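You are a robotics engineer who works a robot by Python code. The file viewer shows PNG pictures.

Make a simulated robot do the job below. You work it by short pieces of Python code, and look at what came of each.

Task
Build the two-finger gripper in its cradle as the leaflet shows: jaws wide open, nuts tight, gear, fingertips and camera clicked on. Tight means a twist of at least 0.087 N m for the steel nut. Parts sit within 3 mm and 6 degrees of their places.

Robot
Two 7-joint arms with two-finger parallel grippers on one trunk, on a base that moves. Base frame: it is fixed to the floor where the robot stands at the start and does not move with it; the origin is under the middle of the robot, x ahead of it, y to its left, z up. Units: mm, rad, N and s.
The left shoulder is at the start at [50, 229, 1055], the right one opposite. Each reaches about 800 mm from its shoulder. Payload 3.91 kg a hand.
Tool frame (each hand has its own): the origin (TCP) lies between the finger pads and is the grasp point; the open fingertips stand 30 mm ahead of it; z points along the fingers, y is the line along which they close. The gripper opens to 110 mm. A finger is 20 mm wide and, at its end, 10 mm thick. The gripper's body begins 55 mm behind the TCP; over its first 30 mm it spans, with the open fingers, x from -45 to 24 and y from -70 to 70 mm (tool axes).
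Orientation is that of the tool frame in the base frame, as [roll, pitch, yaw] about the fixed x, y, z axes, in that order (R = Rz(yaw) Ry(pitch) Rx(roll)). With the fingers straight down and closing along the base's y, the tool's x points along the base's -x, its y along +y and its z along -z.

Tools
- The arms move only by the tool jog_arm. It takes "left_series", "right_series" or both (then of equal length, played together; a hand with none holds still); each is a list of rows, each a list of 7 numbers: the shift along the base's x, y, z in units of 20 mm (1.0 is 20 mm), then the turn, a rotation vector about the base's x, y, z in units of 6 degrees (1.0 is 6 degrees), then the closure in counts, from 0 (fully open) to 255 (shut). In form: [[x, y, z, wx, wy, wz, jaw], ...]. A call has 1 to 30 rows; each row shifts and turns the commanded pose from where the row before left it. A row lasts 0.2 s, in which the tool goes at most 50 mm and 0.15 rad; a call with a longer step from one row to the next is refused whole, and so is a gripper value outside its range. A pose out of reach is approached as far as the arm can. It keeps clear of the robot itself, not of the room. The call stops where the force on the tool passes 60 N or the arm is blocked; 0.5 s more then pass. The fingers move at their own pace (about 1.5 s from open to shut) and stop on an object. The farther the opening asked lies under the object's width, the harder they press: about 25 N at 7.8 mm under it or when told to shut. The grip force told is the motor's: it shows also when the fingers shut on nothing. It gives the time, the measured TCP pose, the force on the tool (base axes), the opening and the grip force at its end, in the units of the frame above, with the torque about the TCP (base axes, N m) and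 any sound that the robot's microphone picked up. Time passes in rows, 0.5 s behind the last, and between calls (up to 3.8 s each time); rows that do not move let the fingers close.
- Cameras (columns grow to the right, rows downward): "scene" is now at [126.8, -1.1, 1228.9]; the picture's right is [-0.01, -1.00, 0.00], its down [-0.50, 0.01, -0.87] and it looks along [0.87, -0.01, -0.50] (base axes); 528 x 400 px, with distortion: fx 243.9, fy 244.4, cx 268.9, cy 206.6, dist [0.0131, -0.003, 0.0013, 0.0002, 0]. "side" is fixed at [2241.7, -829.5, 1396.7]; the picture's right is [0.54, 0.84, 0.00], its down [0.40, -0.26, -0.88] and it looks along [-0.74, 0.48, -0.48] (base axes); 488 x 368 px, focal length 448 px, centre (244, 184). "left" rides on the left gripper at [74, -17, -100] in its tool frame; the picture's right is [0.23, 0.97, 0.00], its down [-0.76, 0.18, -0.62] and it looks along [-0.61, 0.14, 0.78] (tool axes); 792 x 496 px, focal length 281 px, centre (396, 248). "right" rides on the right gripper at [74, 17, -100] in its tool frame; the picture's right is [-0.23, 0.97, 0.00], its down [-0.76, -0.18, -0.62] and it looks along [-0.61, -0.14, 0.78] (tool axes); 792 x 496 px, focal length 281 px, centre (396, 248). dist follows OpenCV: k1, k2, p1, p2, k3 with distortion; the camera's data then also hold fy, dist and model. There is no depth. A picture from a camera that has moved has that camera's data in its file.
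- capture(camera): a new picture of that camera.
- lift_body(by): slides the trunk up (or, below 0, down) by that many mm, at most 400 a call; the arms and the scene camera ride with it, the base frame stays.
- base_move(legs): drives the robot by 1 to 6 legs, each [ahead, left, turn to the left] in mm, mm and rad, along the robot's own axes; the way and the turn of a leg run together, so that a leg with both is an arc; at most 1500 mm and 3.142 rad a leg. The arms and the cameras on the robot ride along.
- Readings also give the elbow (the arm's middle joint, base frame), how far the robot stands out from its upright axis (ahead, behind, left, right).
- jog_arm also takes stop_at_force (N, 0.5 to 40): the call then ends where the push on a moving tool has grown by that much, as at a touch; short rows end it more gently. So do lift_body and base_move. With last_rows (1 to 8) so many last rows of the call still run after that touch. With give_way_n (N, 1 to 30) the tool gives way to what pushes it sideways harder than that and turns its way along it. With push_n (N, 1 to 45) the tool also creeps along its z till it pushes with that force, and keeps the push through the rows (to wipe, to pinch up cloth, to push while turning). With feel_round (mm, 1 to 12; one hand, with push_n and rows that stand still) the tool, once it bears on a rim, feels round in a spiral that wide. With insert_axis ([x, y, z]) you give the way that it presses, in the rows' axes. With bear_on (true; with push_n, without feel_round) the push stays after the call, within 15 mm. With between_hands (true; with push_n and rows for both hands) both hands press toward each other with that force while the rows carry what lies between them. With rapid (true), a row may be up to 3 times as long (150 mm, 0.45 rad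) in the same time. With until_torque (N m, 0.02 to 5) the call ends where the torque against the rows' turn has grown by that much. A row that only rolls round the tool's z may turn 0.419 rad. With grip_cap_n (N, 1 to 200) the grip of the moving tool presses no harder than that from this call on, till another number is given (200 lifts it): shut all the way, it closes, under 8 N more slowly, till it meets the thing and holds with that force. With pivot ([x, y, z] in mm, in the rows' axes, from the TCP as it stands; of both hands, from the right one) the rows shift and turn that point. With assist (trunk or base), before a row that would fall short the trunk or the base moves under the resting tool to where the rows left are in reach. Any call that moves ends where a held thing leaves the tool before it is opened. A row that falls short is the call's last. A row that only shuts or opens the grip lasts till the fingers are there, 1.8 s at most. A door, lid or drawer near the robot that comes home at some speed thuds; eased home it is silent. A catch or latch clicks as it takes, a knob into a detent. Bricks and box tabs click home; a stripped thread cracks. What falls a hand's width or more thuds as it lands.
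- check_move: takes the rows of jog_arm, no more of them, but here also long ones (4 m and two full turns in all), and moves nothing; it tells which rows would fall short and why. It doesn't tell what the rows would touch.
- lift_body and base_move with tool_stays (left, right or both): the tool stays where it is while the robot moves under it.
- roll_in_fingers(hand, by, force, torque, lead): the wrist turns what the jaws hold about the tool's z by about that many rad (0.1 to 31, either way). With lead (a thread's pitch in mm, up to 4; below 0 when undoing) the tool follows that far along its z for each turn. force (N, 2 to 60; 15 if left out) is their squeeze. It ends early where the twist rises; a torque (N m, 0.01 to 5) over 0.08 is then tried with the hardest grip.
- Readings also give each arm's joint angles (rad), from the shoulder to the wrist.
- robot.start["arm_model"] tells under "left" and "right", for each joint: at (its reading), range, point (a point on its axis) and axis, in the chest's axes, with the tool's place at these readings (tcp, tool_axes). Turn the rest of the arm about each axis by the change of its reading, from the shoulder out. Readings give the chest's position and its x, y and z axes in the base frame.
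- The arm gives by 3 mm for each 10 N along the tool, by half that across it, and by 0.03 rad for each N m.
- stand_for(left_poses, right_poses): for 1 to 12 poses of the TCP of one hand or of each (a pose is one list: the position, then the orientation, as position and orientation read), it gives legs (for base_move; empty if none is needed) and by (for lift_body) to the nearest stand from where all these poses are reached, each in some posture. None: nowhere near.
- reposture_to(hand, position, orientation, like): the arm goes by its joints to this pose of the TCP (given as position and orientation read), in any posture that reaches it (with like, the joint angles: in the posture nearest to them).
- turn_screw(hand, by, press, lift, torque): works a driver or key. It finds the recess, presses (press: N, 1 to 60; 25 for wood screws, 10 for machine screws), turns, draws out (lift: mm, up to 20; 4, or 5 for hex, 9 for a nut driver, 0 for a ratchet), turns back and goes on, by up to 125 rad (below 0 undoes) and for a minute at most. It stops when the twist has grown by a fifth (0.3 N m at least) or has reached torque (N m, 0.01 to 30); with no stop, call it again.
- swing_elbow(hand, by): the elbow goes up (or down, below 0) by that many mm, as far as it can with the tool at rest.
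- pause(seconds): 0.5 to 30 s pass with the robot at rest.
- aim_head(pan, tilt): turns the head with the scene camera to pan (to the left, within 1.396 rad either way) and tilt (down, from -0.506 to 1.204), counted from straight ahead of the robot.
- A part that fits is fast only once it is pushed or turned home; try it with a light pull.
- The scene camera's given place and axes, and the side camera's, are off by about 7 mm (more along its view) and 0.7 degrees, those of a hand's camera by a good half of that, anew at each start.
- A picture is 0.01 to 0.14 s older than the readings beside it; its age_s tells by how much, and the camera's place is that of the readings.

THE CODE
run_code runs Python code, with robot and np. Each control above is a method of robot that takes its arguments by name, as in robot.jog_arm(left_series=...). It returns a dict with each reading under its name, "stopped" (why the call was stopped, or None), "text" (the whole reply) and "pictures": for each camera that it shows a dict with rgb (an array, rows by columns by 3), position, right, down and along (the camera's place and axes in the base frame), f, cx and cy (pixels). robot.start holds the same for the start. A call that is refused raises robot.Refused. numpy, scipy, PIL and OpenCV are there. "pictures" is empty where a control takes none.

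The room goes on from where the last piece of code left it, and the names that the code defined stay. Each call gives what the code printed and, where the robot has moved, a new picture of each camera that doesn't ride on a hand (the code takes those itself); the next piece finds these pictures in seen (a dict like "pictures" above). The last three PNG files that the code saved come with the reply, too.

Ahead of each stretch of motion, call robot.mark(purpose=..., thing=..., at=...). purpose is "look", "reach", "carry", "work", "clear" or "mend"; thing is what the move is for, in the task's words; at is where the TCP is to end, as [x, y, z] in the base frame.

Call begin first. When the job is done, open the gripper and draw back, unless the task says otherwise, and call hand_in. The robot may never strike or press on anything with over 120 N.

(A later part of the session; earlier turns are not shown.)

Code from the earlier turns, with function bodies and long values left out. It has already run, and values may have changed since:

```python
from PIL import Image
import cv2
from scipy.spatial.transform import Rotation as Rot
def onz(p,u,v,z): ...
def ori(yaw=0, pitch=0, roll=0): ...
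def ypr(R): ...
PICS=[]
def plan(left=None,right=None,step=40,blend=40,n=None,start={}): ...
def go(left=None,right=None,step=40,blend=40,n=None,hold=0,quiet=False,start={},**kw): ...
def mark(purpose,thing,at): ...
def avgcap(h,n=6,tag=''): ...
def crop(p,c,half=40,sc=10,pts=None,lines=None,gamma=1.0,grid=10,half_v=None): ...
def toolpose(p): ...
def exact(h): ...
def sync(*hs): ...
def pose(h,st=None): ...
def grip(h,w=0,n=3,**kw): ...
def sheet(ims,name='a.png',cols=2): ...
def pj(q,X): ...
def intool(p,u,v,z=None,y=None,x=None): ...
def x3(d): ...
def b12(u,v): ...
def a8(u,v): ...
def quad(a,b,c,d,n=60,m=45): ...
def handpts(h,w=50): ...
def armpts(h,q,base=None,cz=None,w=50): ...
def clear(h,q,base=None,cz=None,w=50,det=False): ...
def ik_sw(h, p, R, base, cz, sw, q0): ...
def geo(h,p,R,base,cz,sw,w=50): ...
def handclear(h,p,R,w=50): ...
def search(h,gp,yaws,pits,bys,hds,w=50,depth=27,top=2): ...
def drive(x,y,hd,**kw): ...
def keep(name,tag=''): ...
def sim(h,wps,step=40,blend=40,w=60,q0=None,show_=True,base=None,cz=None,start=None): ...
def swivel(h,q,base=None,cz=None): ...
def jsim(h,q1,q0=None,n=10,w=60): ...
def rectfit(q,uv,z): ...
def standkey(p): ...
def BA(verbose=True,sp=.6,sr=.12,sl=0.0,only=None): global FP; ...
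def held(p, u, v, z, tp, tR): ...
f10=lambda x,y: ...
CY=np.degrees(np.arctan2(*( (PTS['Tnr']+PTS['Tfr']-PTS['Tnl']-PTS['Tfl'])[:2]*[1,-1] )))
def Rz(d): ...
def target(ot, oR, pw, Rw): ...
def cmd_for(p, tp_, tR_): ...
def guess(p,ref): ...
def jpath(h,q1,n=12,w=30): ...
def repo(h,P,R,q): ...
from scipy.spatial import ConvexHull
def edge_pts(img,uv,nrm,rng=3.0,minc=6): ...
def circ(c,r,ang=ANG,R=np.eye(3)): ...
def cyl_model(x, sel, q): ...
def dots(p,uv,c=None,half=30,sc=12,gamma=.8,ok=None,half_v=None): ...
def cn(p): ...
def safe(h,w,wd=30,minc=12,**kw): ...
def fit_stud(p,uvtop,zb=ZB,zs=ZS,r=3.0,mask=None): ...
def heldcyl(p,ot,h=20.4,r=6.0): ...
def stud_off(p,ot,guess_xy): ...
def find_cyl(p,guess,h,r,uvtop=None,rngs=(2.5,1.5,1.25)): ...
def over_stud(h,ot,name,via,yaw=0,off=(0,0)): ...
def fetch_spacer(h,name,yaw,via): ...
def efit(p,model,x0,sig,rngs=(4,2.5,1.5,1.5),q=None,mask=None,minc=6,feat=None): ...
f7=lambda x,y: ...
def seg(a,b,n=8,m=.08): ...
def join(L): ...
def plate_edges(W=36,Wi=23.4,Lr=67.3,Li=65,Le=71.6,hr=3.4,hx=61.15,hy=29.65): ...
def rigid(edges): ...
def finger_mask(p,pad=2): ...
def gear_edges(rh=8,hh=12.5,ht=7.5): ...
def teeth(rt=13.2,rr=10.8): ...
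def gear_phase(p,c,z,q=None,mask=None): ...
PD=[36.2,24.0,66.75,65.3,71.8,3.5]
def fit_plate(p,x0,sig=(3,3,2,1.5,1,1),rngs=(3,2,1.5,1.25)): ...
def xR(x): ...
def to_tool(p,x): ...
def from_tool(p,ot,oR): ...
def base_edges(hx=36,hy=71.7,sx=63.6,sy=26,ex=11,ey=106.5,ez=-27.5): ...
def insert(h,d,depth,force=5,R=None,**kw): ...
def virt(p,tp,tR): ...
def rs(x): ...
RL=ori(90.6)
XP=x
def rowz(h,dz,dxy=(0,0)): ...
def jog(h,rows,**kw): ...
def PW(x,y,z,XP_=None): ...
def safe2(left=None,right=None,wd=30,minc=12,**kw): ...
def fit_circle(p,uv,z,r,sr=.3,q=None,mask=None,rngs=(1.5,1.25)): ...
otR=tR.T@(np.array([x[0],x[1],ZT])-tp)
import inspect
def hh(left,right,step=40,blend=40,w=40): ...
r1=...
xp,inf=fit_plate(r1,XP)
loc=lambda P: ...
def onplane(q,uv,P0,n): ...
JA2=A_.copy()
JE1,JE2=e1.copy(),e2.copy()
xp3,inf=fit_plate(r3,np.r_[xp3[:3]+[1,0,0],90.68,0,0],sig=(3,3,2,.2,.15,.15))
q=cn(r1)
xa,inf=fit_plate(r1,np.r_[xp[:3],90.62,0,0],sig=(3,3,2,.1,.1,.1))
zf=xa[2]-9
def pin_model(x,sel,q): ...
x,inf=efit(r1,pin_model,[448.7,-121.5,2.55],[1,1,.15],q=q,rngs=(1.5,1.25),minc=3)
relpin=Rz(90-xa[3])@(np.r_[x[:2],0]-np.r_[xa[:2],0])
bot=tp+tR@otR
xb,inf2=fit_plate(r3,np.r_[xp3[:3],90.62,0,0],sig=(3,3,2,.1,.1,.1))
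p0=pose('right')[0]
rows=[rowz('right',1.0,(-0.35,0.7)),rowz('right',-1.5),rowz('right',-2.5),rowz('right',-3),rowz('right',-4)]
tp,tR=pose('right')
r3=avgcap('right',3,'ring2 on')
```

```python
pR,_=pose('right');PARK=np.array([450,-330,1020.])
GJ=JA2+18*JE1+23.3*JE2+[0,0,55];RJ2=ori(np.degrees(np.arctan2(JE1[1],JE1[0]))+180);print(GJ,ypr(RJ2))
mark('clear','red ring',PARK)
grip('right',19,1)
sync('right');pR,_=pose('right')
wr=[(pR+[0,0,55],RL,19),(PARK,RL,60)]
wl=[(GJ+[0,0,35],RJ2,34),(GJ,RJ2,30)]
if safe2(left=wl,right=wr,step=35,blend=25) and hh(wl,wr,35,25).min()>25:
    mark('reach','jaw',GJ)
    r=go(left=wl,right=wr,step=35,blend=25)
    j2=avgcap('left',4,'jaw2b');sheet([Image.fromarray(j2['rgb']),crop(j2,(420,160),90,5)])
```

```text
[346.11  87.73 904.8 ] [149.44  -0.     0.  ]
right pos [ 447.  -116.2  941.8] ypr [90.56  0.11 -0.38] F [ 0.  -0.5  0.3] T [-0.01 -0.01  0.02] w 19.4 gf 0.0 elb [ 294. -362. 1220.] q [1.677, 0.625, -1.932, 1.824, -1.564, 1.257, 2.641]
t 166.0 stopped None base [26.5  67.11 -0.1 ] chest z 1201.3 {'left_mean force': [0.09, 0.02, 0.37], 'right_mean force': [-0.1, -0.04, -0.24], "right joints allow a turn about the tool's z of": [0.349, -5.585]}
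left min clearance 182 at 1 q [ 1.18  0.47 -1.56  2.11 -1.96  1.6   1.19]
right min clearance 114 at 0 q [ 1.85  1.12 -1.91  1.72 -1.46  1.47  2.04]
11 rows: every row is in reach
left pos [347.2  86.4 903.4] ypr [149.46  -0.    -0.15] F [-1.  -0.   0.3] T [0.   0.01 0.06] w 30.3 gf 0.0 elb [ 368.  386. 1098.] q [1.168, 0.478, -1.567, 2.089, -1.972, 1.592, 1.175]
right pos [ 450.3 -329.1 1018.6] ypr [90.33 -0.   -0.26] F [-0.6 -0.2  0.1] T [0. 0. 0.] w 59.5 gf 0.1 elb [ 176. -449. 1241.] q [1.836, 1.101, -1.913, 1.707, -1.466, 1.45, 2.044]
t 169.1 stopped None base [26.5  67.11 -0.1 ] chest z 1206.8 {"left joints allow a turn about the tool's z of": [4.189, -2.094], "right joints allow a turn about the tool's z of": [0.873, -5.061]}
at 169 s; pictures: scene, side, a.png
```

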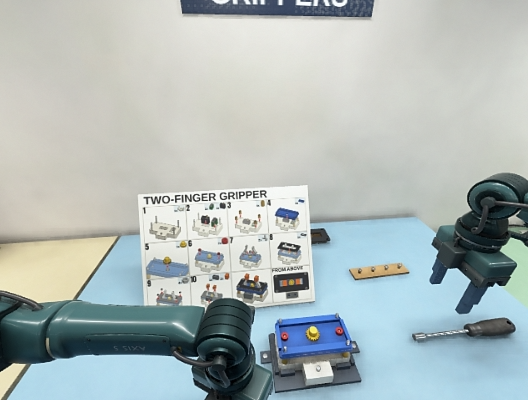

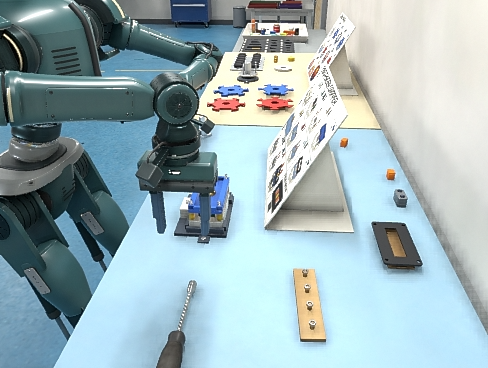

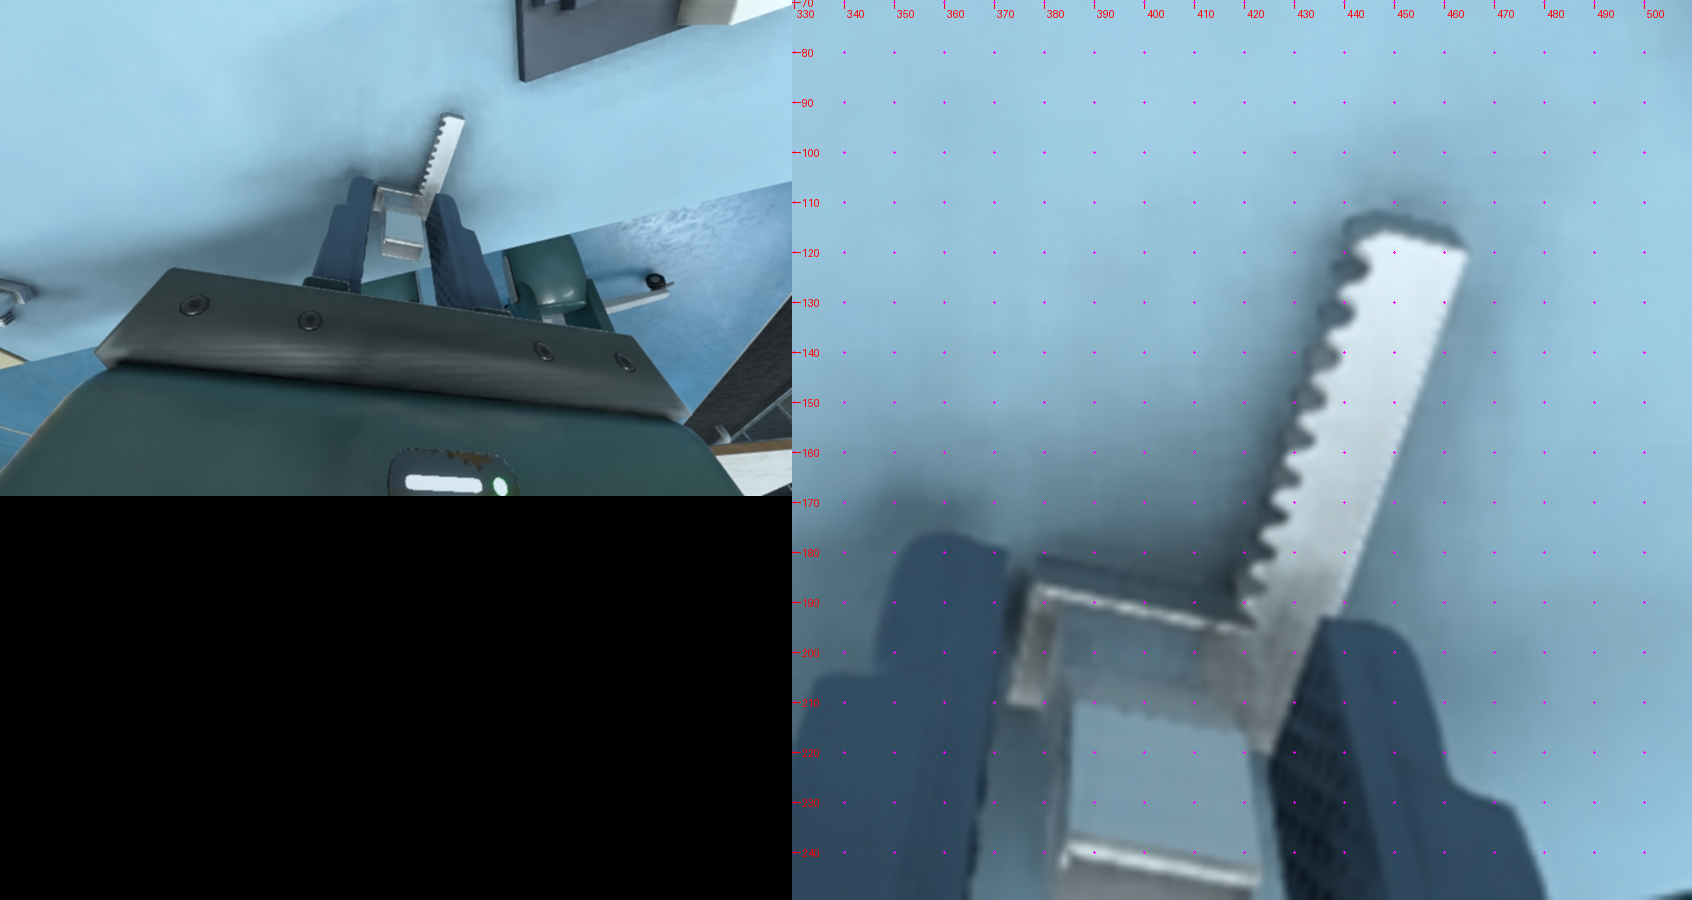

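```python
def jaw_edges(t0=18.1,pt=4.42,yr=9.2,yt=12.0,h=7.0,pa=15.3,pb=24.7,pc=15.2,pd=31.2,ph=65):
    L=[seg((1,0,h),(60,0,h),24,.02),seg((60,0.5,0),(60,9,0),4),seg((60,0.5,h),(60,9,h),4),seg((16,13,0),(16,35,0),8),seg((0,35,h),(16,35,h),5),seg((0,0,h),(0,8,h),3),seg((0,31.5,h),(0,35,h),2)]
    for k in range(10):
        c=t0+pt*k
        L+=[seg((c-1.55,yr,h),(c-.55,yt,h),2,.3),seg((c+1.55,yr,h),(c+.55,yt,h),2,.3),seg((c-.4,yt,h),(c+.4,yt,h),1,.5)]
        if k<9: L+=[seg((c+pt/2-.4,yr,h),(c+pt/2+.4,yr,h),1,.5)]
    L+=[seg((pa,pc,ph),(pa,pd,ph),6),seg((pb,pc,ph),(pb,pd,ph),6),seg((pa,pc,ph),(pb,pc,ph),3),seg((pb,pc,47),(pb,pc,ph-1),4),seg((pa,pd,ph-1),(pa,pd,47),4)]
    return join(L)
JD=[18.1,4.42,9.2,12.0,7.0,15.3,24.7,15.2,31.2,65]
x0=np.r_[JA2,-30.56,0,0,JD]
xj,inf=efit(j2,rigid(jaw_edges),x0,[2,2,1,1,.1,.1,.4,.02,.4,.4,.1,.4,.4,.3,.3,.5],q=cn(j2),rngs=(3,2,1.5,1.25),mask=finger_mask(j2),minc=4)
print(xj.round(2),inf['n'],inf['mad'])
ot,oR=to_tool(j2,xj[:6]);print('post centre in tool',ot+oR@[20,(xj[13]+xj[14])/2,55],oR)
sheet([dots(j2,inf['uv'],c=(418,188),half=55,half_v=82,sc=11,ok=inf['ok'],gamma=1)])
```

```text
[319.59  77.92 849.43 -30.83  -0.03   0.04  18.44   4.41   9.06  11.25   7.01  15.43  24.33  14.99  31.15  65.45] 120 0.16
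post centre in tool [ 2.3  -0.51 -1.08] [[ 1.  0. -0.]
 [ 0. -1. -0.]
 [-0.  0. -1.]]
at 169 s; pictures: a.png
```

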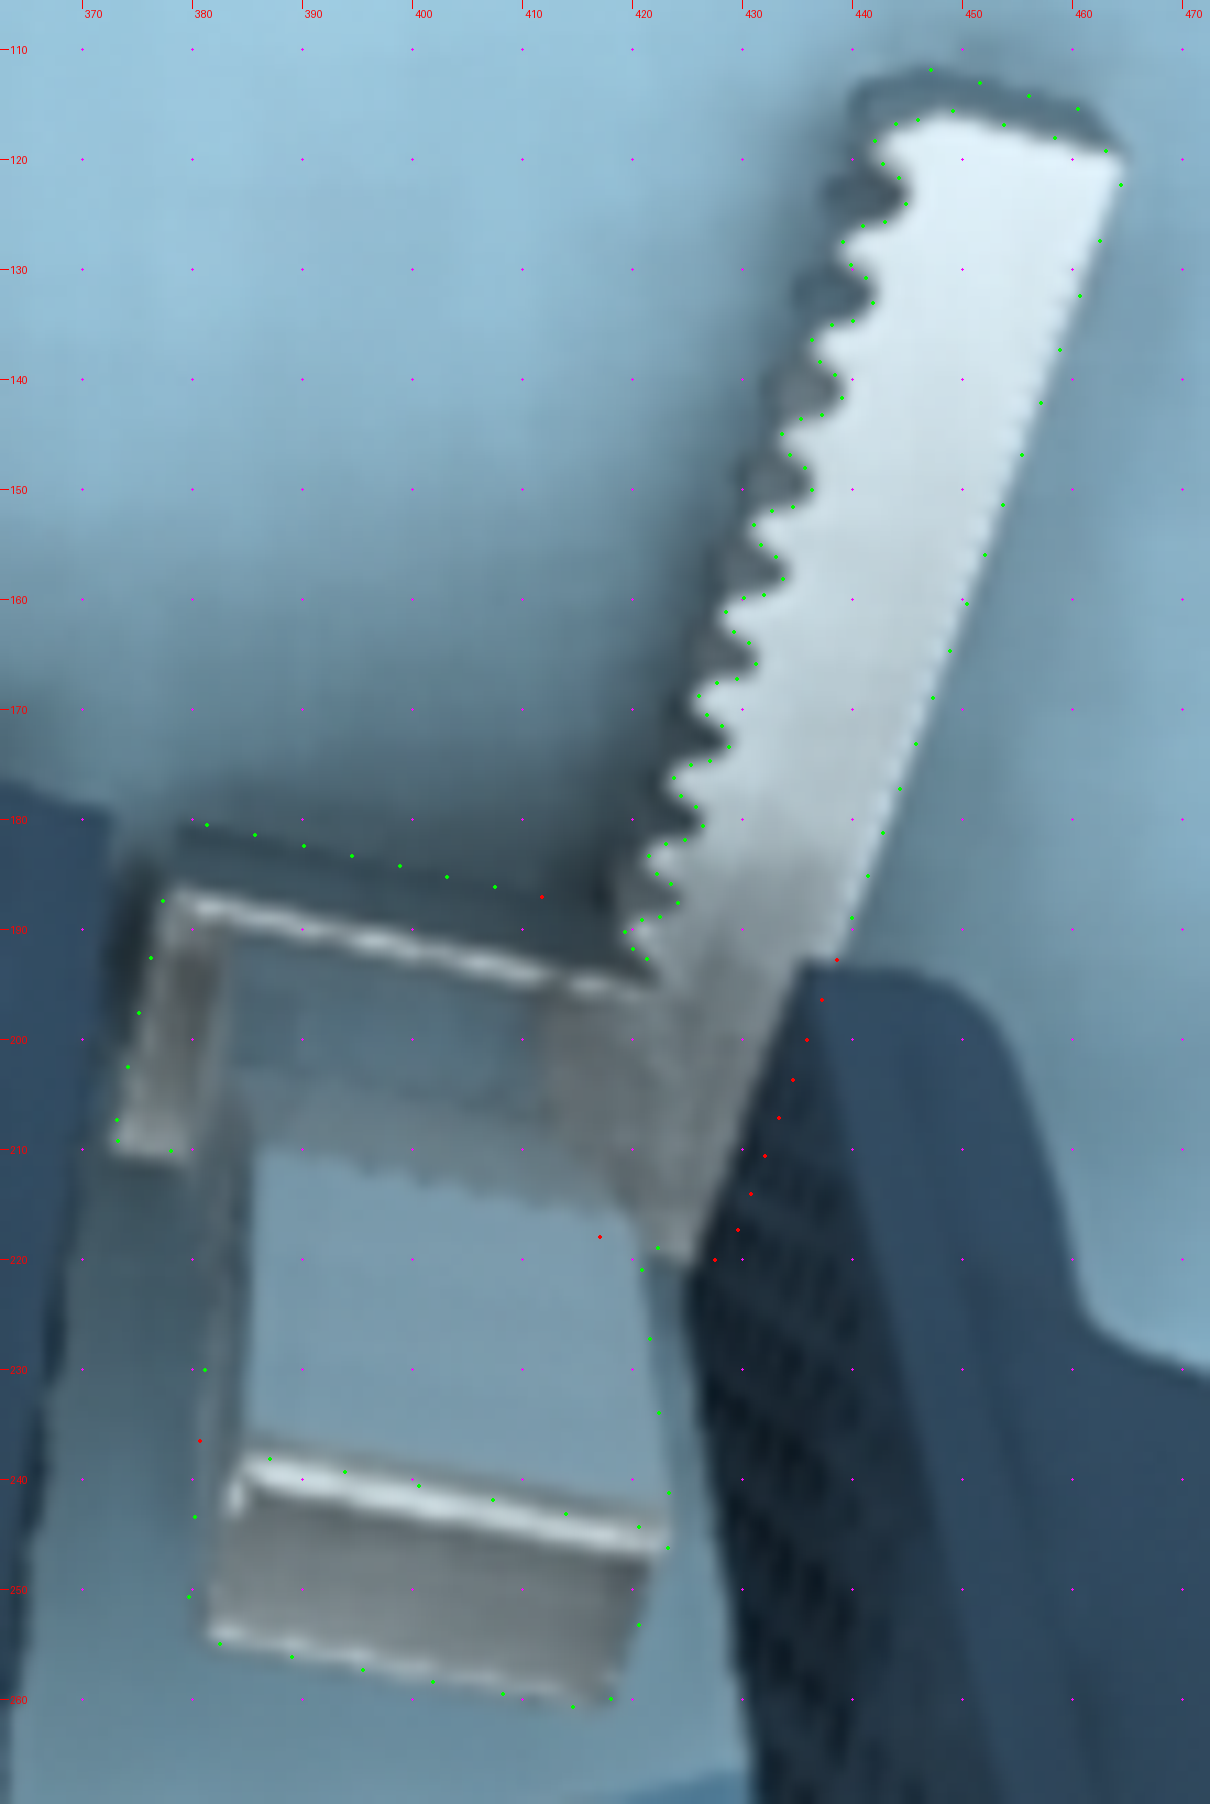

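```python
JD=list(xj[6:]);jm=rigid(lambda:jaw_edges(*JD))
grip('left',0,3)
j3=avgcap('left',4,'jaw2 held')
xj3,inf=efit(j3,jm,xj[:6],[2,2,1,1,1,1],q=cn(j3),rngs=(3,2,1.5,1.25),mask=finger_mask(j3),minc=4)
print(xj3.round(2),inf['n'],inf['mad']);Jot,JoR=to_tool(j3,xj3);print(Jot,Rot.from_matrix(JoR@np.diag([1,-1,-1])).as_rotvec(degrees=True))
sheet([dots(j3,inf['uv'],c=(418,188),half=55,half_v=82,sc=7,ok=inf['ok'],gamma=1)])
```

```text
left pos [347.2  86.4 903.4] ypr [149.46  -0.    -0.15] F [-0.2 -0.   0. ] T [-0.01  0.    0.  ] w 15.6 gf 20.3 elb [ 368.  386. 1098.] q [1.168, 0.478, -1.567, 2.089, -1.972, 1.592, 1.175]
t 170.5 stopped None base [26.5  67.11 -0.1 ] chest z 1206.8 {'left_mean force': [-0.05, 0.28, -0.1], 'right_mean force': [0.02, 0.09, 0.09], "left joints allow a turn about the tool's z of": [4.189, -2.094]}
[319.2   77.4  849.02 -30.85  -0.18   0.42] 90 0.17
[-17.77  23.22  54.42] [0.27 0.21 0.22]
at 171 s; pictures: scene, side, a.png
```

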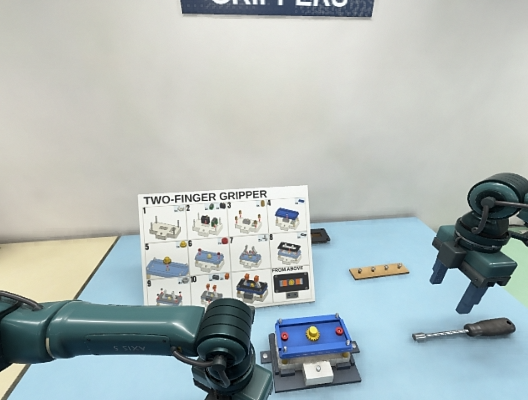

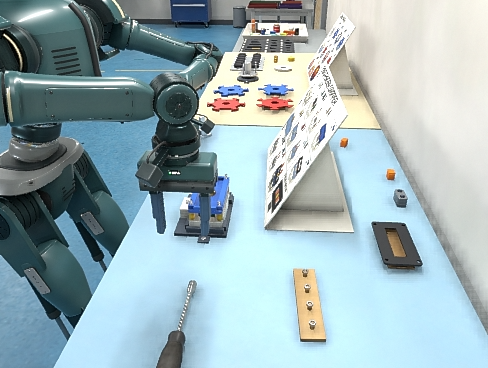

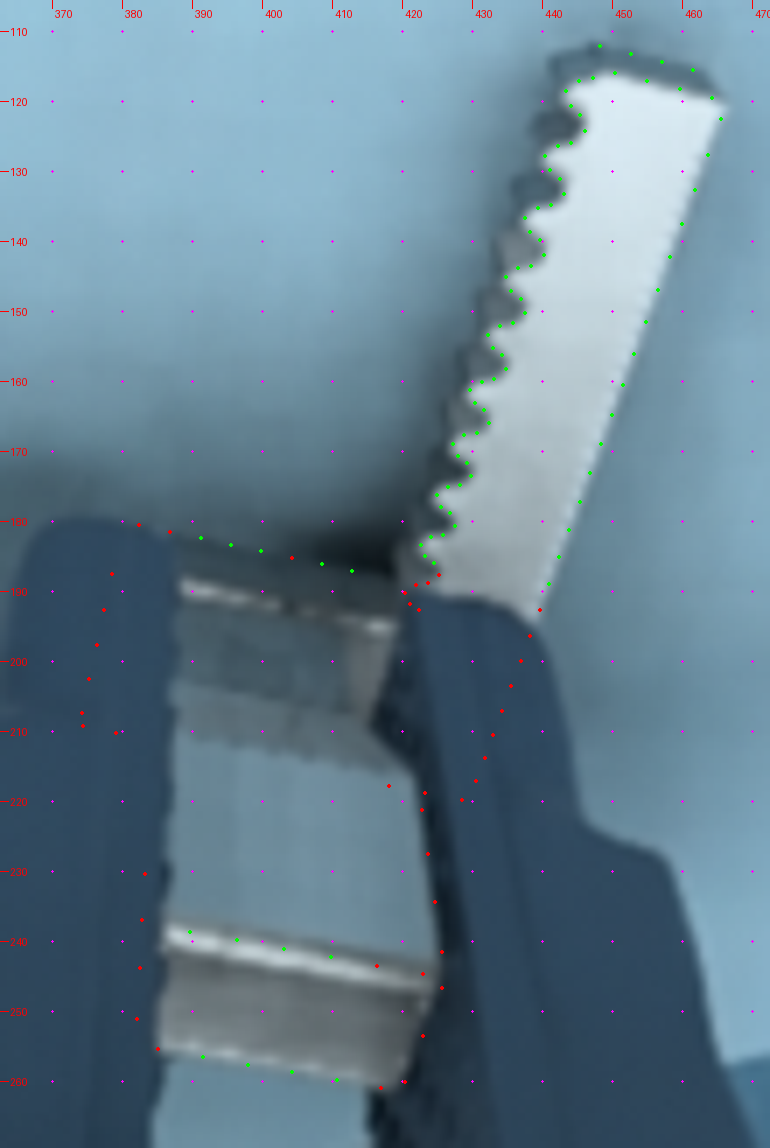

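```python
xj3,inf=efit(j3,jm,np.r_[xj3[:2],xj[2],xj3[3],0,0],[2,2,.1,1,.1,.1],q=cn(j3),rngs=(1.5,1.25),mask=finger_mask(j3),minc=4);Jot,JoR=to_tool(j3,xj3);print(xj3.round(2),inf['mad'],Jot)
TJ,RJ=target(Jot,JoR,PW(-24,47,923),Rz(CY-90));print(TJ,ypr(RJ))
pL,RL0=pose('left')
wl=[(pL+[0,0,85],RL0,0),((TJ[0]-25,TJ[1]+35,1003),ori(105),0),(TJ+[0,0,22],RJ,0),(TJ,RJ,0)]
pl,n=plan(wl,None,30,25)
for p,R in pl['left'][1]: print([(p+R@(Jot+JoR@np.array(c))).round(0) for c in((0,0,0),(60,0,0),(0,35,0))])
if safe('left',wl,step=30,blend=25):
    mark('carry','jaw',TJ-[0,0,15])
    r=go(left=wl,step=30,blend=25)
    j4=avgcap('left',4,'jaw2 hover');sheet([Image.fromarray(j4['rgb']),crop(j4,(420,150),90,6)])
```

```text
[319.25  77.38 849.43 -30.83  -0.05   0.01] 0.17 [-17.72  23.22  54.01]
[445.15 -36.44 977.04] [90.82  0.08 -0.13]
[array([319.,  77., 857.]), array([371.,  47., 857.]), array([337., 107., 857.])]
[array([319.,  77., 872.]), array([371.,  47., 872.]), array([337., 107., 872.])]
[array([319.,  77., 894.]), array([371.,  47., 894.]), array([337., 107., 894.])]
[array([320.,  77., 921.]), array([371.,  46., 922.]), array([338., 107., 921.])]
[array([325.,  72., 935.]), array([374.,  38., 935.]), array([344., 101., 935.])]
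[array([333.,  63., 937.]), array([379.,  25., 937.]), array([356.,  90., 937.])]
[array([342.,  55., 939.]), array([384.,  12., 939.]), array([367.,  79., 939.])]
[array([351.,  46., 941.]), array([389.,  -1., 941.]), array([378.,  68., 941.])]
[array([361.,  38., 943.]), array([393., -13., 943.]), array([390.,  57., 943.])]
[array([370.,  29., 945.]), array([398., -24., 945.]), array([401.,  45., 945.])]
[array([380.,  20., 947.]), array([403., -35., 947.]), array([413.,  33., 947.])]
[array([391.,  12., 948.]), array([407., -46., 948.]), array([424.,  21., 948.])]
[array([402.,   1., 948.]), array([413., -58., 948.]), array([436.,   7., 948.])]
[array([413., -10., 946.]), array([418., -70., 946.]), array([448.,  -7., 946.])]
[array([421., -18., 942.]), array([422., -78., 942.]), array([456., -17., 942.])]
[array([422., -19., 930.]), array([422., -79., 930.]), array([457., -19., 930.])]
[array([422., -19., 923.]), array([422., -79., 923.]), array([457., -19., 923.])]
17 rows: every row is in reach
min clearance 128 at 16 q [ 1.4   0.07 -1.49  1.48 -1.75  1.63 -0.06]
left pos [444.7 -38.3 978.6] ypr [90.68 -0.29  0.15] F [ 0.6 -0.1  0.2] T [ 0.    0.01 -0.01] w 15.6 gf 20.6 elb [ 402.  260. 1156.] q [1.396, 0.073, -1.484, 1.473, -1.749, 1.621, -0.07]
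t 174.3 stopped None base [26.5  67.11 -0.1 ] chest z 1206.8 {"left joints allow a turn about the tool's z of": [2.793, -3.142]}
at 174 s; pictures: scene, side, a.png
```

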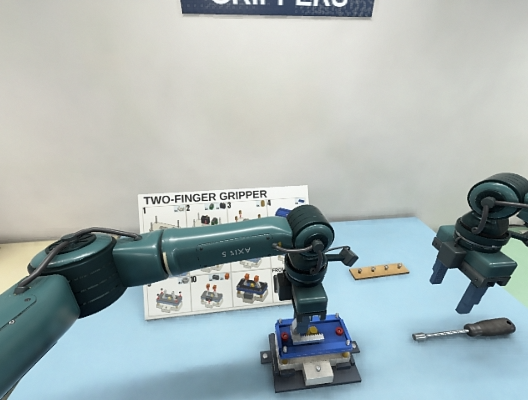

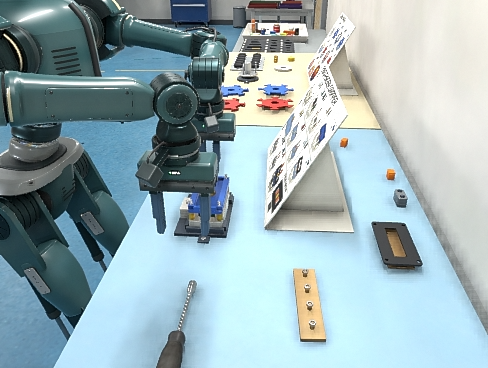

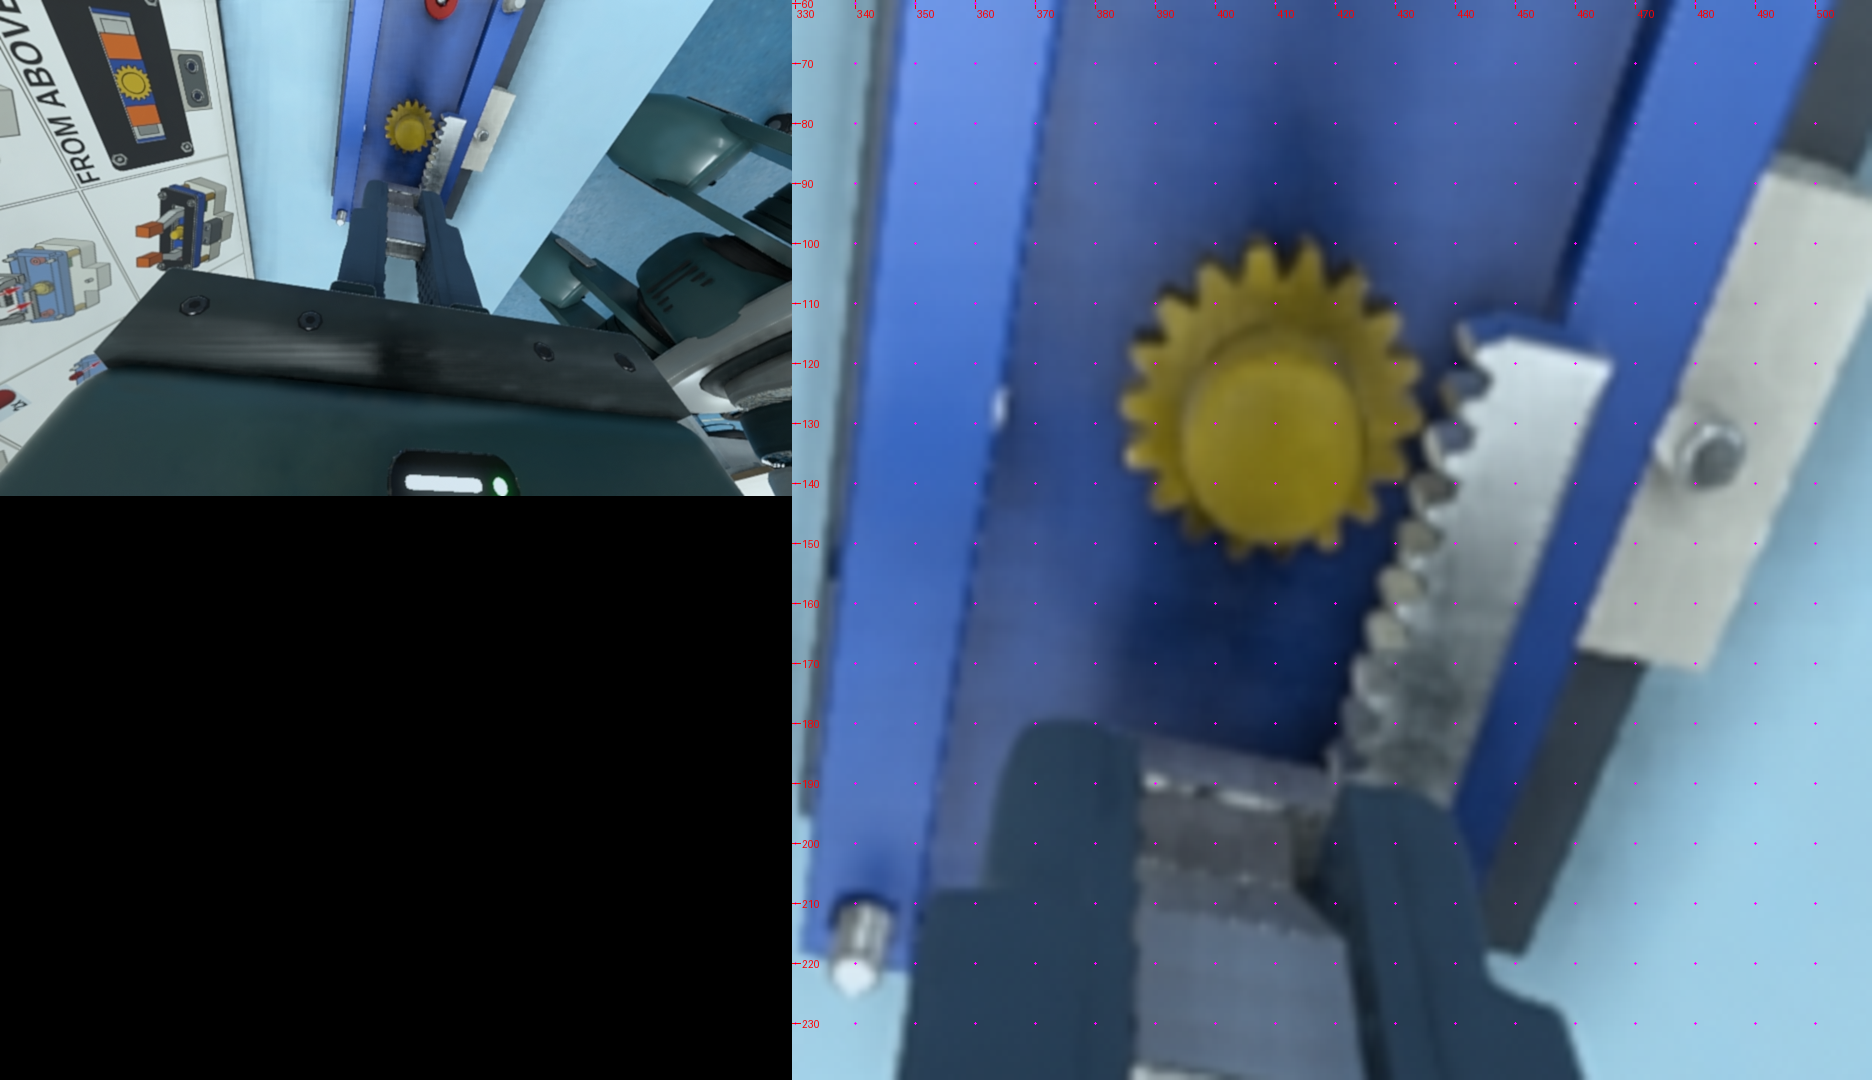

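```python
def gear_teeth(rt=13.6,rr=11.2,wt=.45,wr=1.4):
    L=[]
    for k in range(18):
        R=Rz(20*k)
        for s_ in(-1,1): L.append(seg(R@[rr,s_*wr,0],R@[rt,s_*wt,0],2,.3))
        L.append(seg(R@[rt,-.2,0],R@[rt,.2,0],1,.5))
    return join(L)
def hullmask(q,P,pad=1.5):
    u=pj(q,P);h_=u[ConvexHull(u).vertices].astype(np.float32);return lambda U:np.array([cv2.pointPolygonTest(h_,(float(a),float(b)),True)<-pad for a,b in U])
def jaw_pts(x): return np.array([(a,b,c) for a in(0,60) for b in(0,11.5) for c in(0,7)])@xR(x).T+x[:3]
def meas_jaw(p,Jot,JoR,xp0,g0=None,extra=None):
    q=cn(p);fm=finger_mask(p);x0=from_tool(p,Jot,JoR)
    xj,i1=efit(p,jm,x0,[1,1,.2,.5,.3,.3],q=q,rngs=(1.5,1.25),mask=fm,minc=4)
    hm=hullmask(q,jaw_pts(xj));m=lambda U:fm(U)&hm(U)&(True if extra is None else extra(U))
    xp,i2=efit(p,rigid(lambda:plate_edges(*PD)),xp0,[3,3,2,.5,.15,.15],q=q,rngs=(3,2,1.5,1.25),mask=m,minc=4)
    gc=PW(-.9,-1.2,xp[2]-1.5,xp) if g0 is None else PW(g0[0],g0[1],xp[2]-1.5,xp)
    hub=hullmask(q,np.vstack([circ(gc,7.8)[0],circ(gc+[0,0,12],7.8)[0]]),1)
    best=None
    for ph in((90,95,85,100) if g0 is None else (g0[2],)):
        xg,i3=efit(p,rigid(gear_teeth),np.r_[gc,ph,0,0,13.6,11.2,.45,1.4],[1.5,1.5,.01,5,.01,.01,.3,.01,.2,.3],q=q,rngs=(2,1.5,1.25),mask=lambda U:m(U)&hub(U),minc=4,feat=lambda I:(I[...,0]+I[...,1])/2-I[...,2])
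        if best is None or i3['mad']<best[1]['mad']: best=(xg,i3)
    xg,i3=best;rel=lambda P:Rz(90-xp[3])@(np.array(P[:3])-[xp[0],xp[1],xp[2]-9])
    print('plate',xp.round(2),i2['n'],i2['mad']);print('jaw A rel',rel(xj).round(2),'yaw rel',round((xj[3]-xp[3]+90+180)%360-180,2),'tilt',xj[4:6].round(2),i1['n'],i1['mad'])
    print('gear rel',rel(xg).round(2),'phase',round((xg[3]-xp[3]+90)%20,2),xg[6:].round(2),i3['n'],i3['mad'])
    uv=np.vstack([i1['uv'],i2['uv'],i3['uv']]);ok=np.r_[i1['ok'],i2['ok'],i3['ok']]
    return xj,xp,xg,rel,uv,ok
xj4,xp4,xg4,rel,uv,ok=meas_jaw(j4,Jot,JoR,XP)
sheet([dots(j4,uv,c=(415,140),half=75,half_v=60,sc=12,ok=ok,gamma=.9)])
```

```text
plate [447.26 -65.02 919.04  90.29   0.05   0.01] 51 0.18
jaw A rel [-26.59  46.14  13.05] yaw rel -89.88 tilt [-0.36 -0.25] 88 0.38
gear rel [-1.75 -0.35  7.5 ] phase 9.98 [13.47 11.2   0.76  1.55] 90 0.14
at 174 s; pictures: a.png
```

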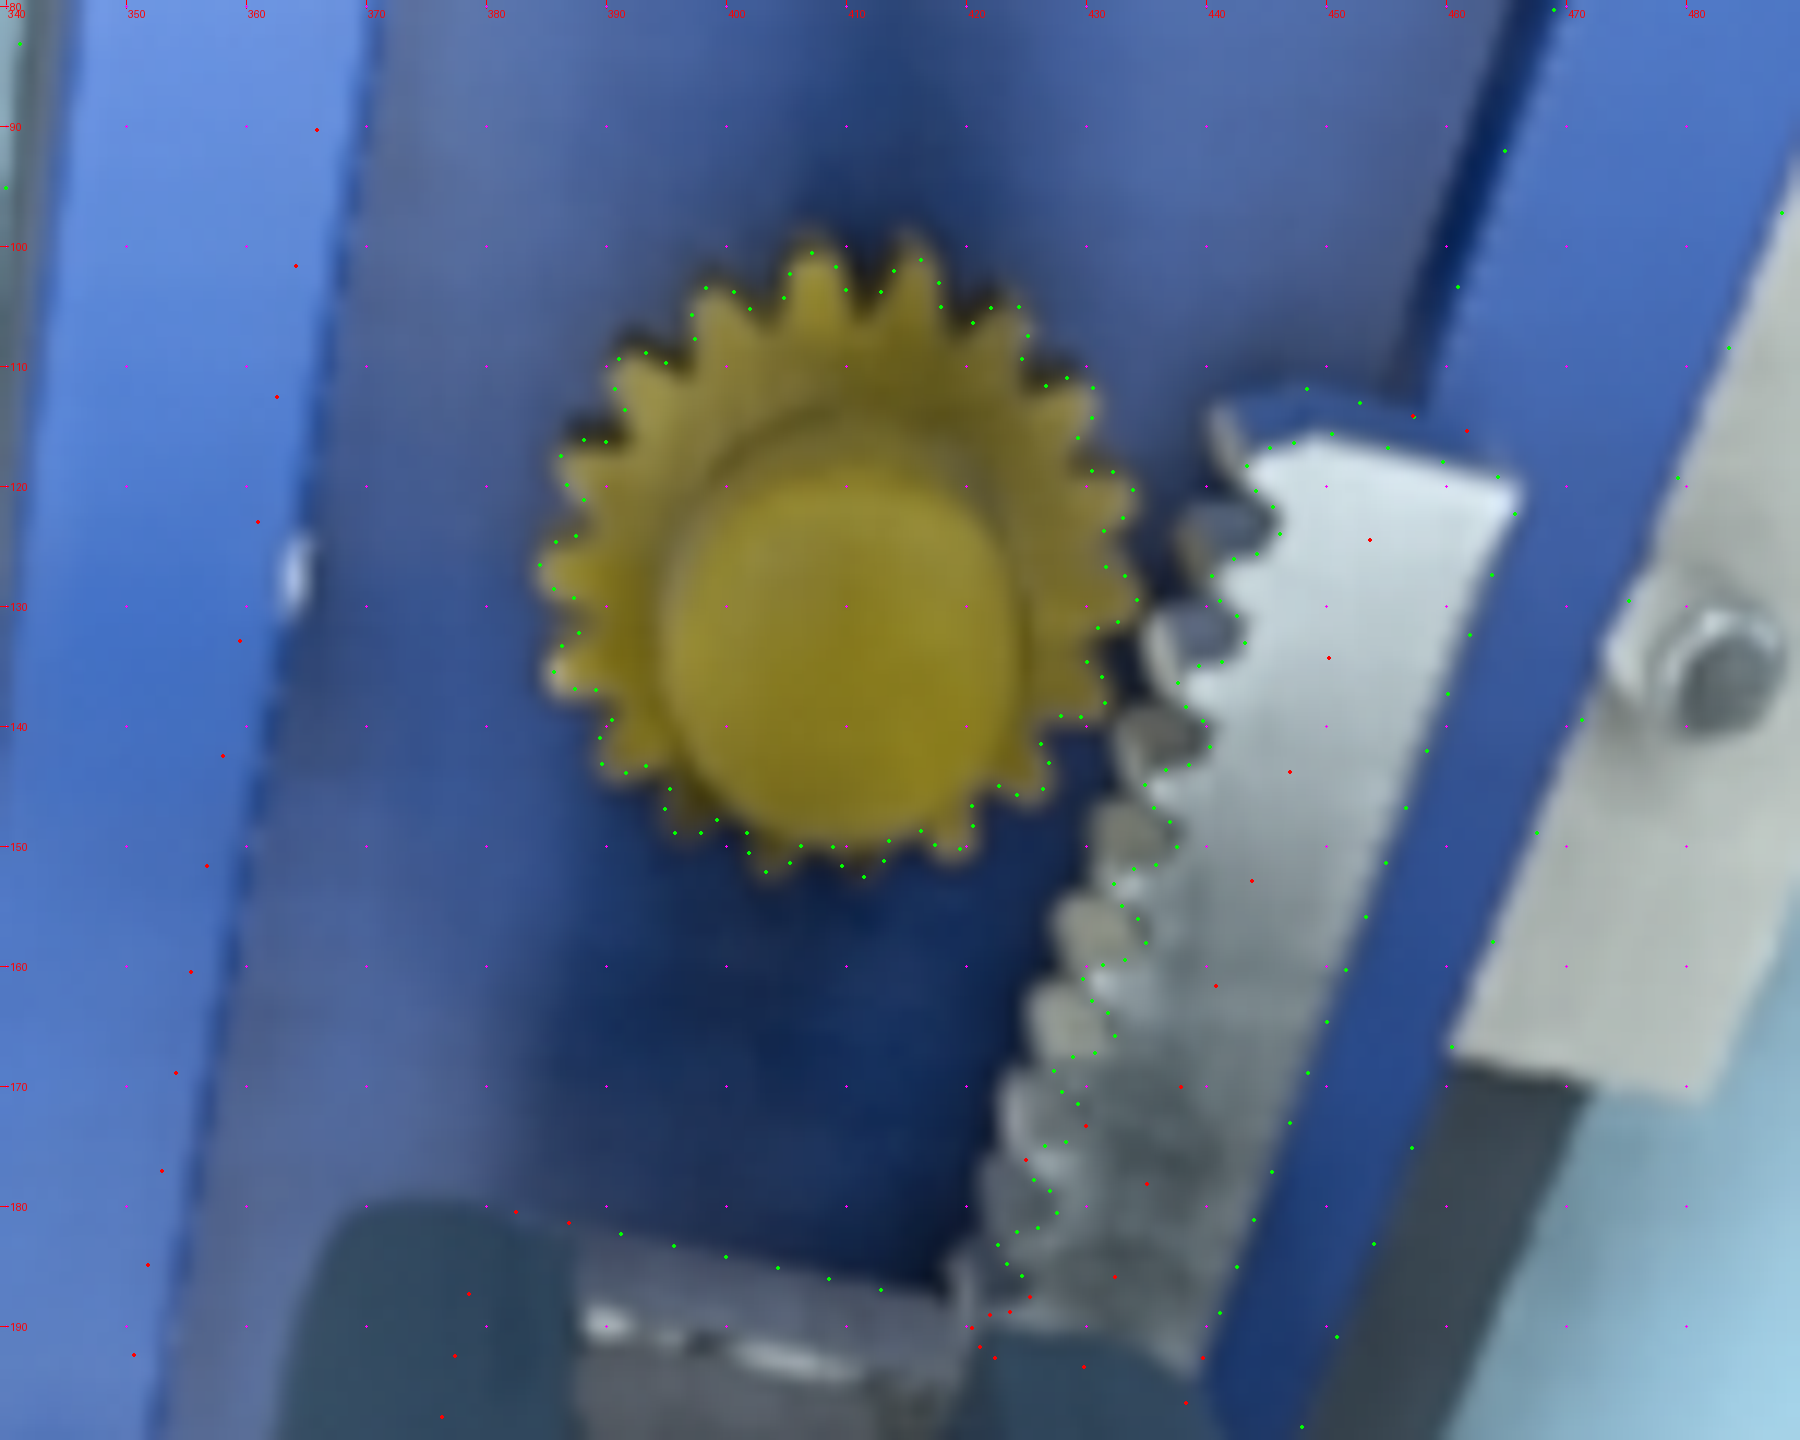

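```python
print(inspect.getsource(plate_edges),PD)
def best_plate(p,x0,mask,ds=(-2,0,2),sig=(3,3,1.5,.5,.15,.15)):
    out=[]
    for dx in ds:
        for dy in ds:
            x,i=efit(p,rigid(lambda:plate_edges(*PD)),np.array(x0)+[dx,dy,0,0,0,0],sig,q=cn(p),rngs=(2.5,1.5,1.25),mask=mask,minc=4);out.append((i['n'],-i['mad'],x,i))
    out.sort(key=lambda o:(o[0],o[1]),reverse=True);return out[0][2],out[0][3]
fm=finger_mask(j4);hm=hullmask(cn(j4),jaw_pts(xj4))
xb,i=best_plate(j4,XP,lambda U:fm(U)&hm(U));print(xb,i['n'],i['mad'])
xj4,xp4,xg4,rel,uv,ok=meas_jaw(j4,Jot,JoR,xb)
sheet([dots(j4,uv,c=(425,120),half=110,half_v=115,sc=7,ok=ok,gamma=.9)])
```

```text
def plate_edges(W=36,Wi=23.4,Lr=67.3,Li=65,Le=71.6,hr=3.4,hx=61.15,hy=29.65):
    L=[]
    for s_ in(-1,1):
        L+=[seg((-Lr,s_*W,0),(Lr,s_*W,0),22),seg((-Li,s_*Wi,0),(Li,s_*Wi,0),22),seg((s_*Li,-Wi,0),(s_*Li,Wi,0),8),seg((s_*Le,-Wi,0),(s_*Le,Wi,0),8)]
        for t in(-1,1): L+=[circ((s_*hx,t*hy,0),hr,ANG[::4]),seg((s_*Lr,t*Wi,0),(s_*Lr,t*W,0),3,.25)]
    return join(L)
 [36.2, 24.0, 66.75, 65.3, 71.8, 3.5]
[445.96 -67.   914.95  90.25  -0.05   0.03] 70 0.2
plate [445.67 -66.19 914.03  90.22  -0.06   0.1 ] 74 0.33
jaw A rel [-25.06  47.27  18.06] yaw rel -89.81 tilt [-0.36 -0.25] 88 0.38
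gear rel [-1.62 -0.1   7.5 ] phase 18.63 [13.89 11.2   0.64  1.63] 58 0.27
at 174 s; pictures: a.png
```

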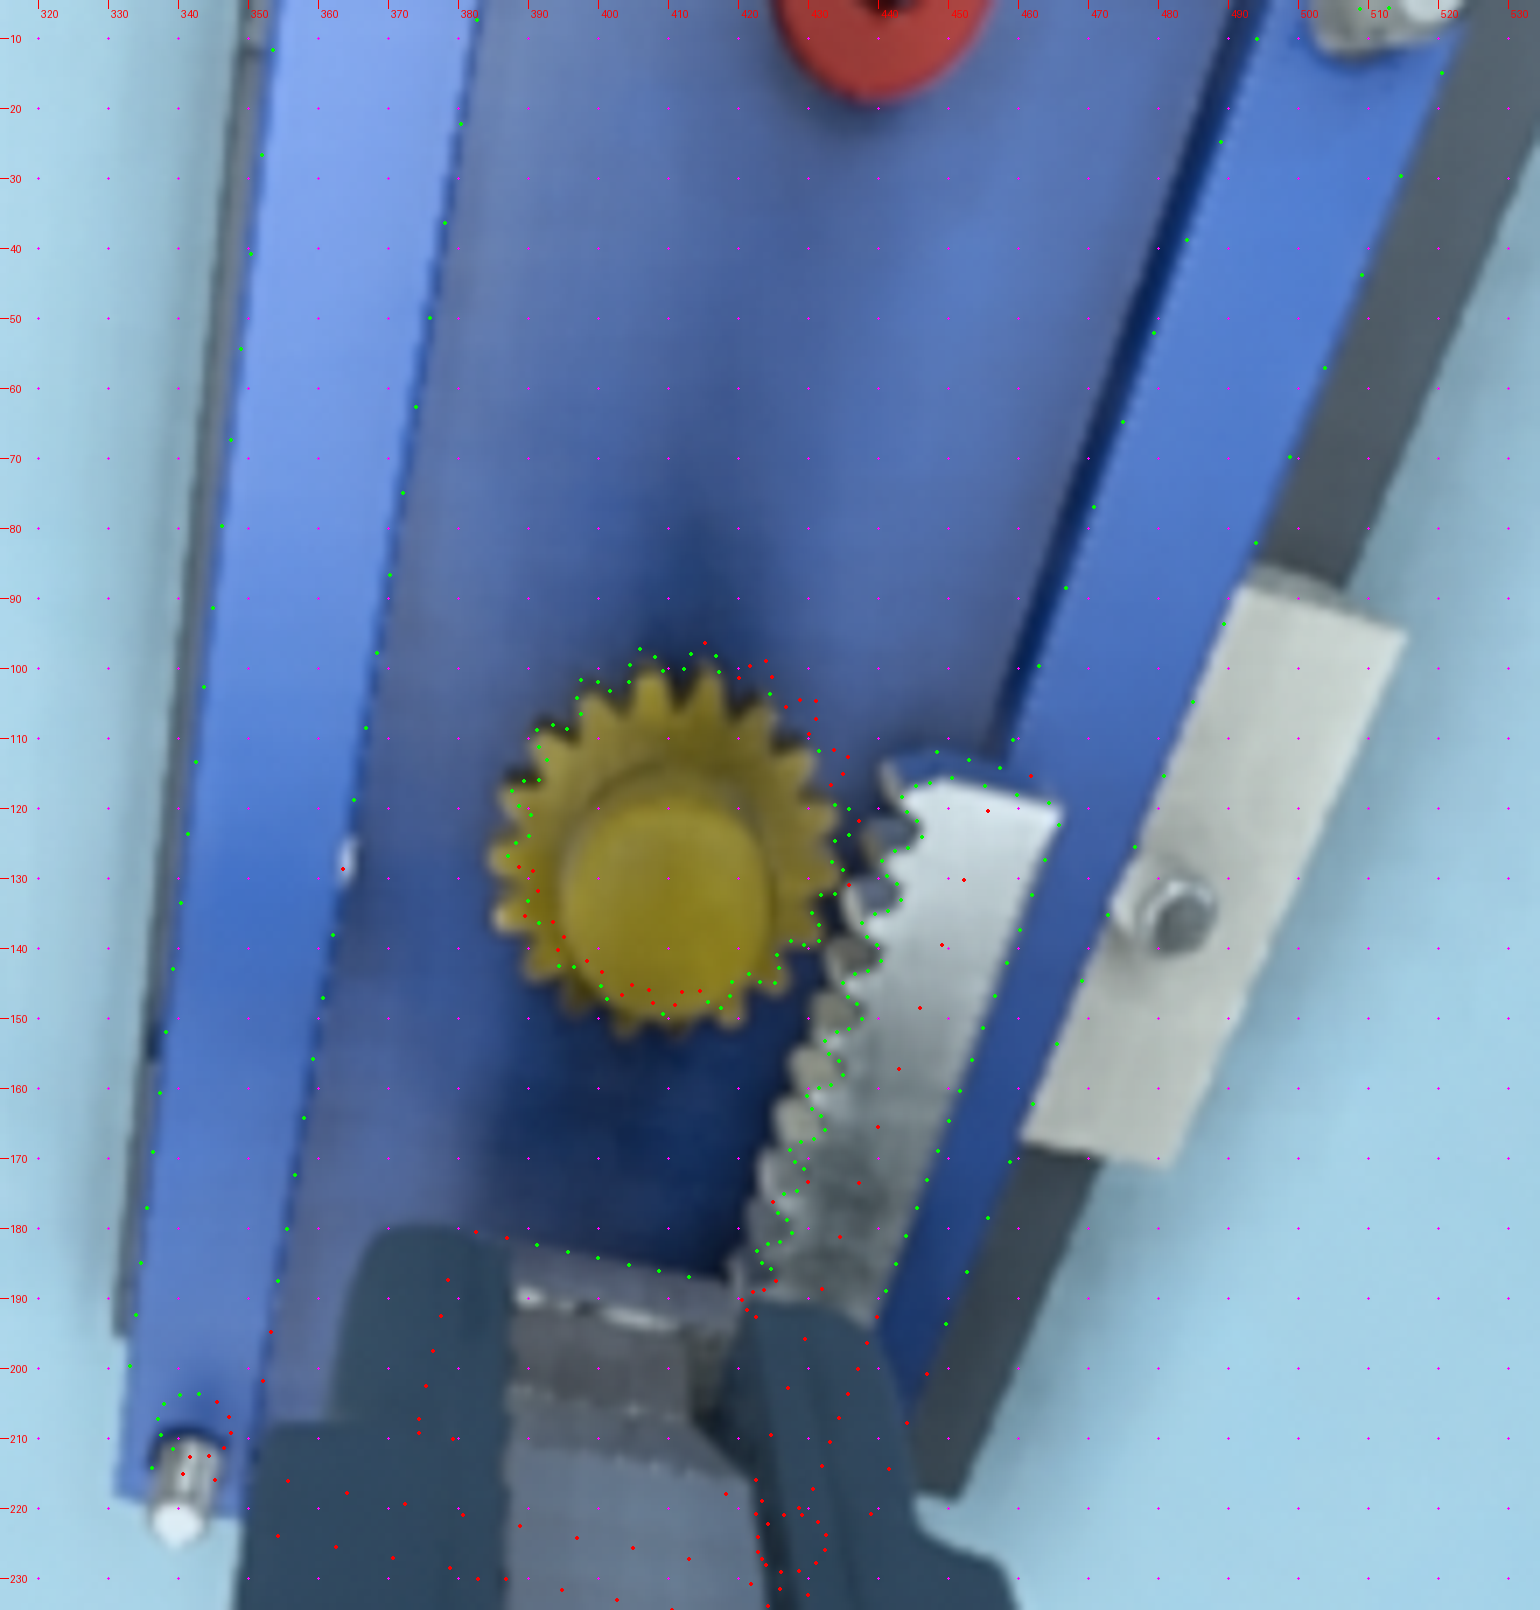

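```python
q=cn(j4)
for zz in(915.5,916.5):
    print(zz,onz(q,341.3,213.2,zz)-Rz(.4)@[29.65,61.15,0],onz(q,330.6,218,zz)-Rz(.4)@[36.2,66.75,0],onz(q,439.5,19,zz-.8)-Rz(.4)@[0,-56+6.9,0])
def meas_jaw(p,Jot,JoR,xp0,g0,extra=None,zs=.35):
    q=cn(p);fm=finger_mask(p);x0=from_tool(p,Jot,JoR)
    xj,i1=efit(p,jm,x0,[1,1,.1,.4,.1,.1],q=q,rngs=(1.5,1.25),mask=fm,minc=4)
    hm=hullmask(q,jaw_pts(xj));m=lambda U:fm(U)&hm(U)&(True if extra is None else extra(U))
    xp,i2=efit(p,rigid(lambda:plate_edges(*PD)),xp0,[2,2,zs,.5,.1,.1],q=q,rngs=(2,1.5,1.25),mask=m,minc=4)
    gc=PW(g0[0],g0[1],xp[2]-1.5,xp);hub=hullmask(q,np.vstack([circ(gc,7.8)[0],circ(gc+[0,0,12],7.8)[0]]),1);best=None
    for dx,dy in((0,0),(1,0),(-1,0),(0,1),(0,-1)):
        xg,i3=efit(p,rigid(gear_teeth),np.r_[gc+[dx,dy,0],g0[2]+xp[3]-90,0,0,13.6,11.3,.75,1.55],[1.5,1.5,.01,5,.01,.01,.3,.01,.2,.3],q=q,rngs=(2,1.5,1.25),mask=lambda U:m(U)&hub(U),minc=4,feat=lambda I:(I[...,0]+I[...,1])/2-I[...,2])
        if best is None or i3['n']-50*i3['mad']>best[1]['n']-50*best[1]['mad']: best=(xg,i3)
    xg,i3=best;rel=lambda P:Rz(90-xp[3])@(np.array(P[:3])-[xp[0],xp[1],xp[2]-9])
    print('plate',xp.round(2),i2['n'],i2['mad']);print('jaw A rel',rel(xj).round(2),'yaw rel',round((xj[3]-xp[3]+90+180)%360-180,2),'tilt',xj[4:6].round(2),i1['n'],i1['mad'])
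    print('gear rel',rel(xg).round(2),'phase',round((xg[3]-xp[3]+90)%20,2),xg[6:].round(2),i3['n'],i3['mad'])
    uv=np.vstack([i1['uv'],i2['uv'],i3['uv']]);ok=np.r_[i1['ok'],i2['ok'],i3['ok']]
    return xj,xp,xg,rel,uv,ok
c=onz(q,341.3,213.2,916.2)-Rz(.4)@[29.65,61.15,0]
xj4,xp4,xg4,rel,uv,ok=meas_jaw(j4,Jot,JoR,np.r_[c,90.3,0,0],(-.9,-1.2,10))
sheet([dots(j4,uv,c=(425,120),half=110,half_v=115,sc=7,ok=ok,gamma=.9)])
```

```text
915.5 [445.96 -63.2  915.5 ] [446.04 -63.39 915.5 ] [444.03 -63.47 914.7 ]
916.5 [445.89 -63.86 916.5 ] [445.93 -64.08 916.5 ] [444.16 -63.44 915.7 ]
plate [446.02 -63.05 915.47  90.26  -0.03  -0.01] 74 0.24
jaw A rel [-25.39  44.13  16.67] yaw rel -89.86 tilt [-0.39 -0.36] 88 0.39
gear rel [-0.97 -1.3   7.5 ] phase 10.12 [13.76 11.3   0.89  1.49] 84 0.13
at 174 s; pictures: a.png
```

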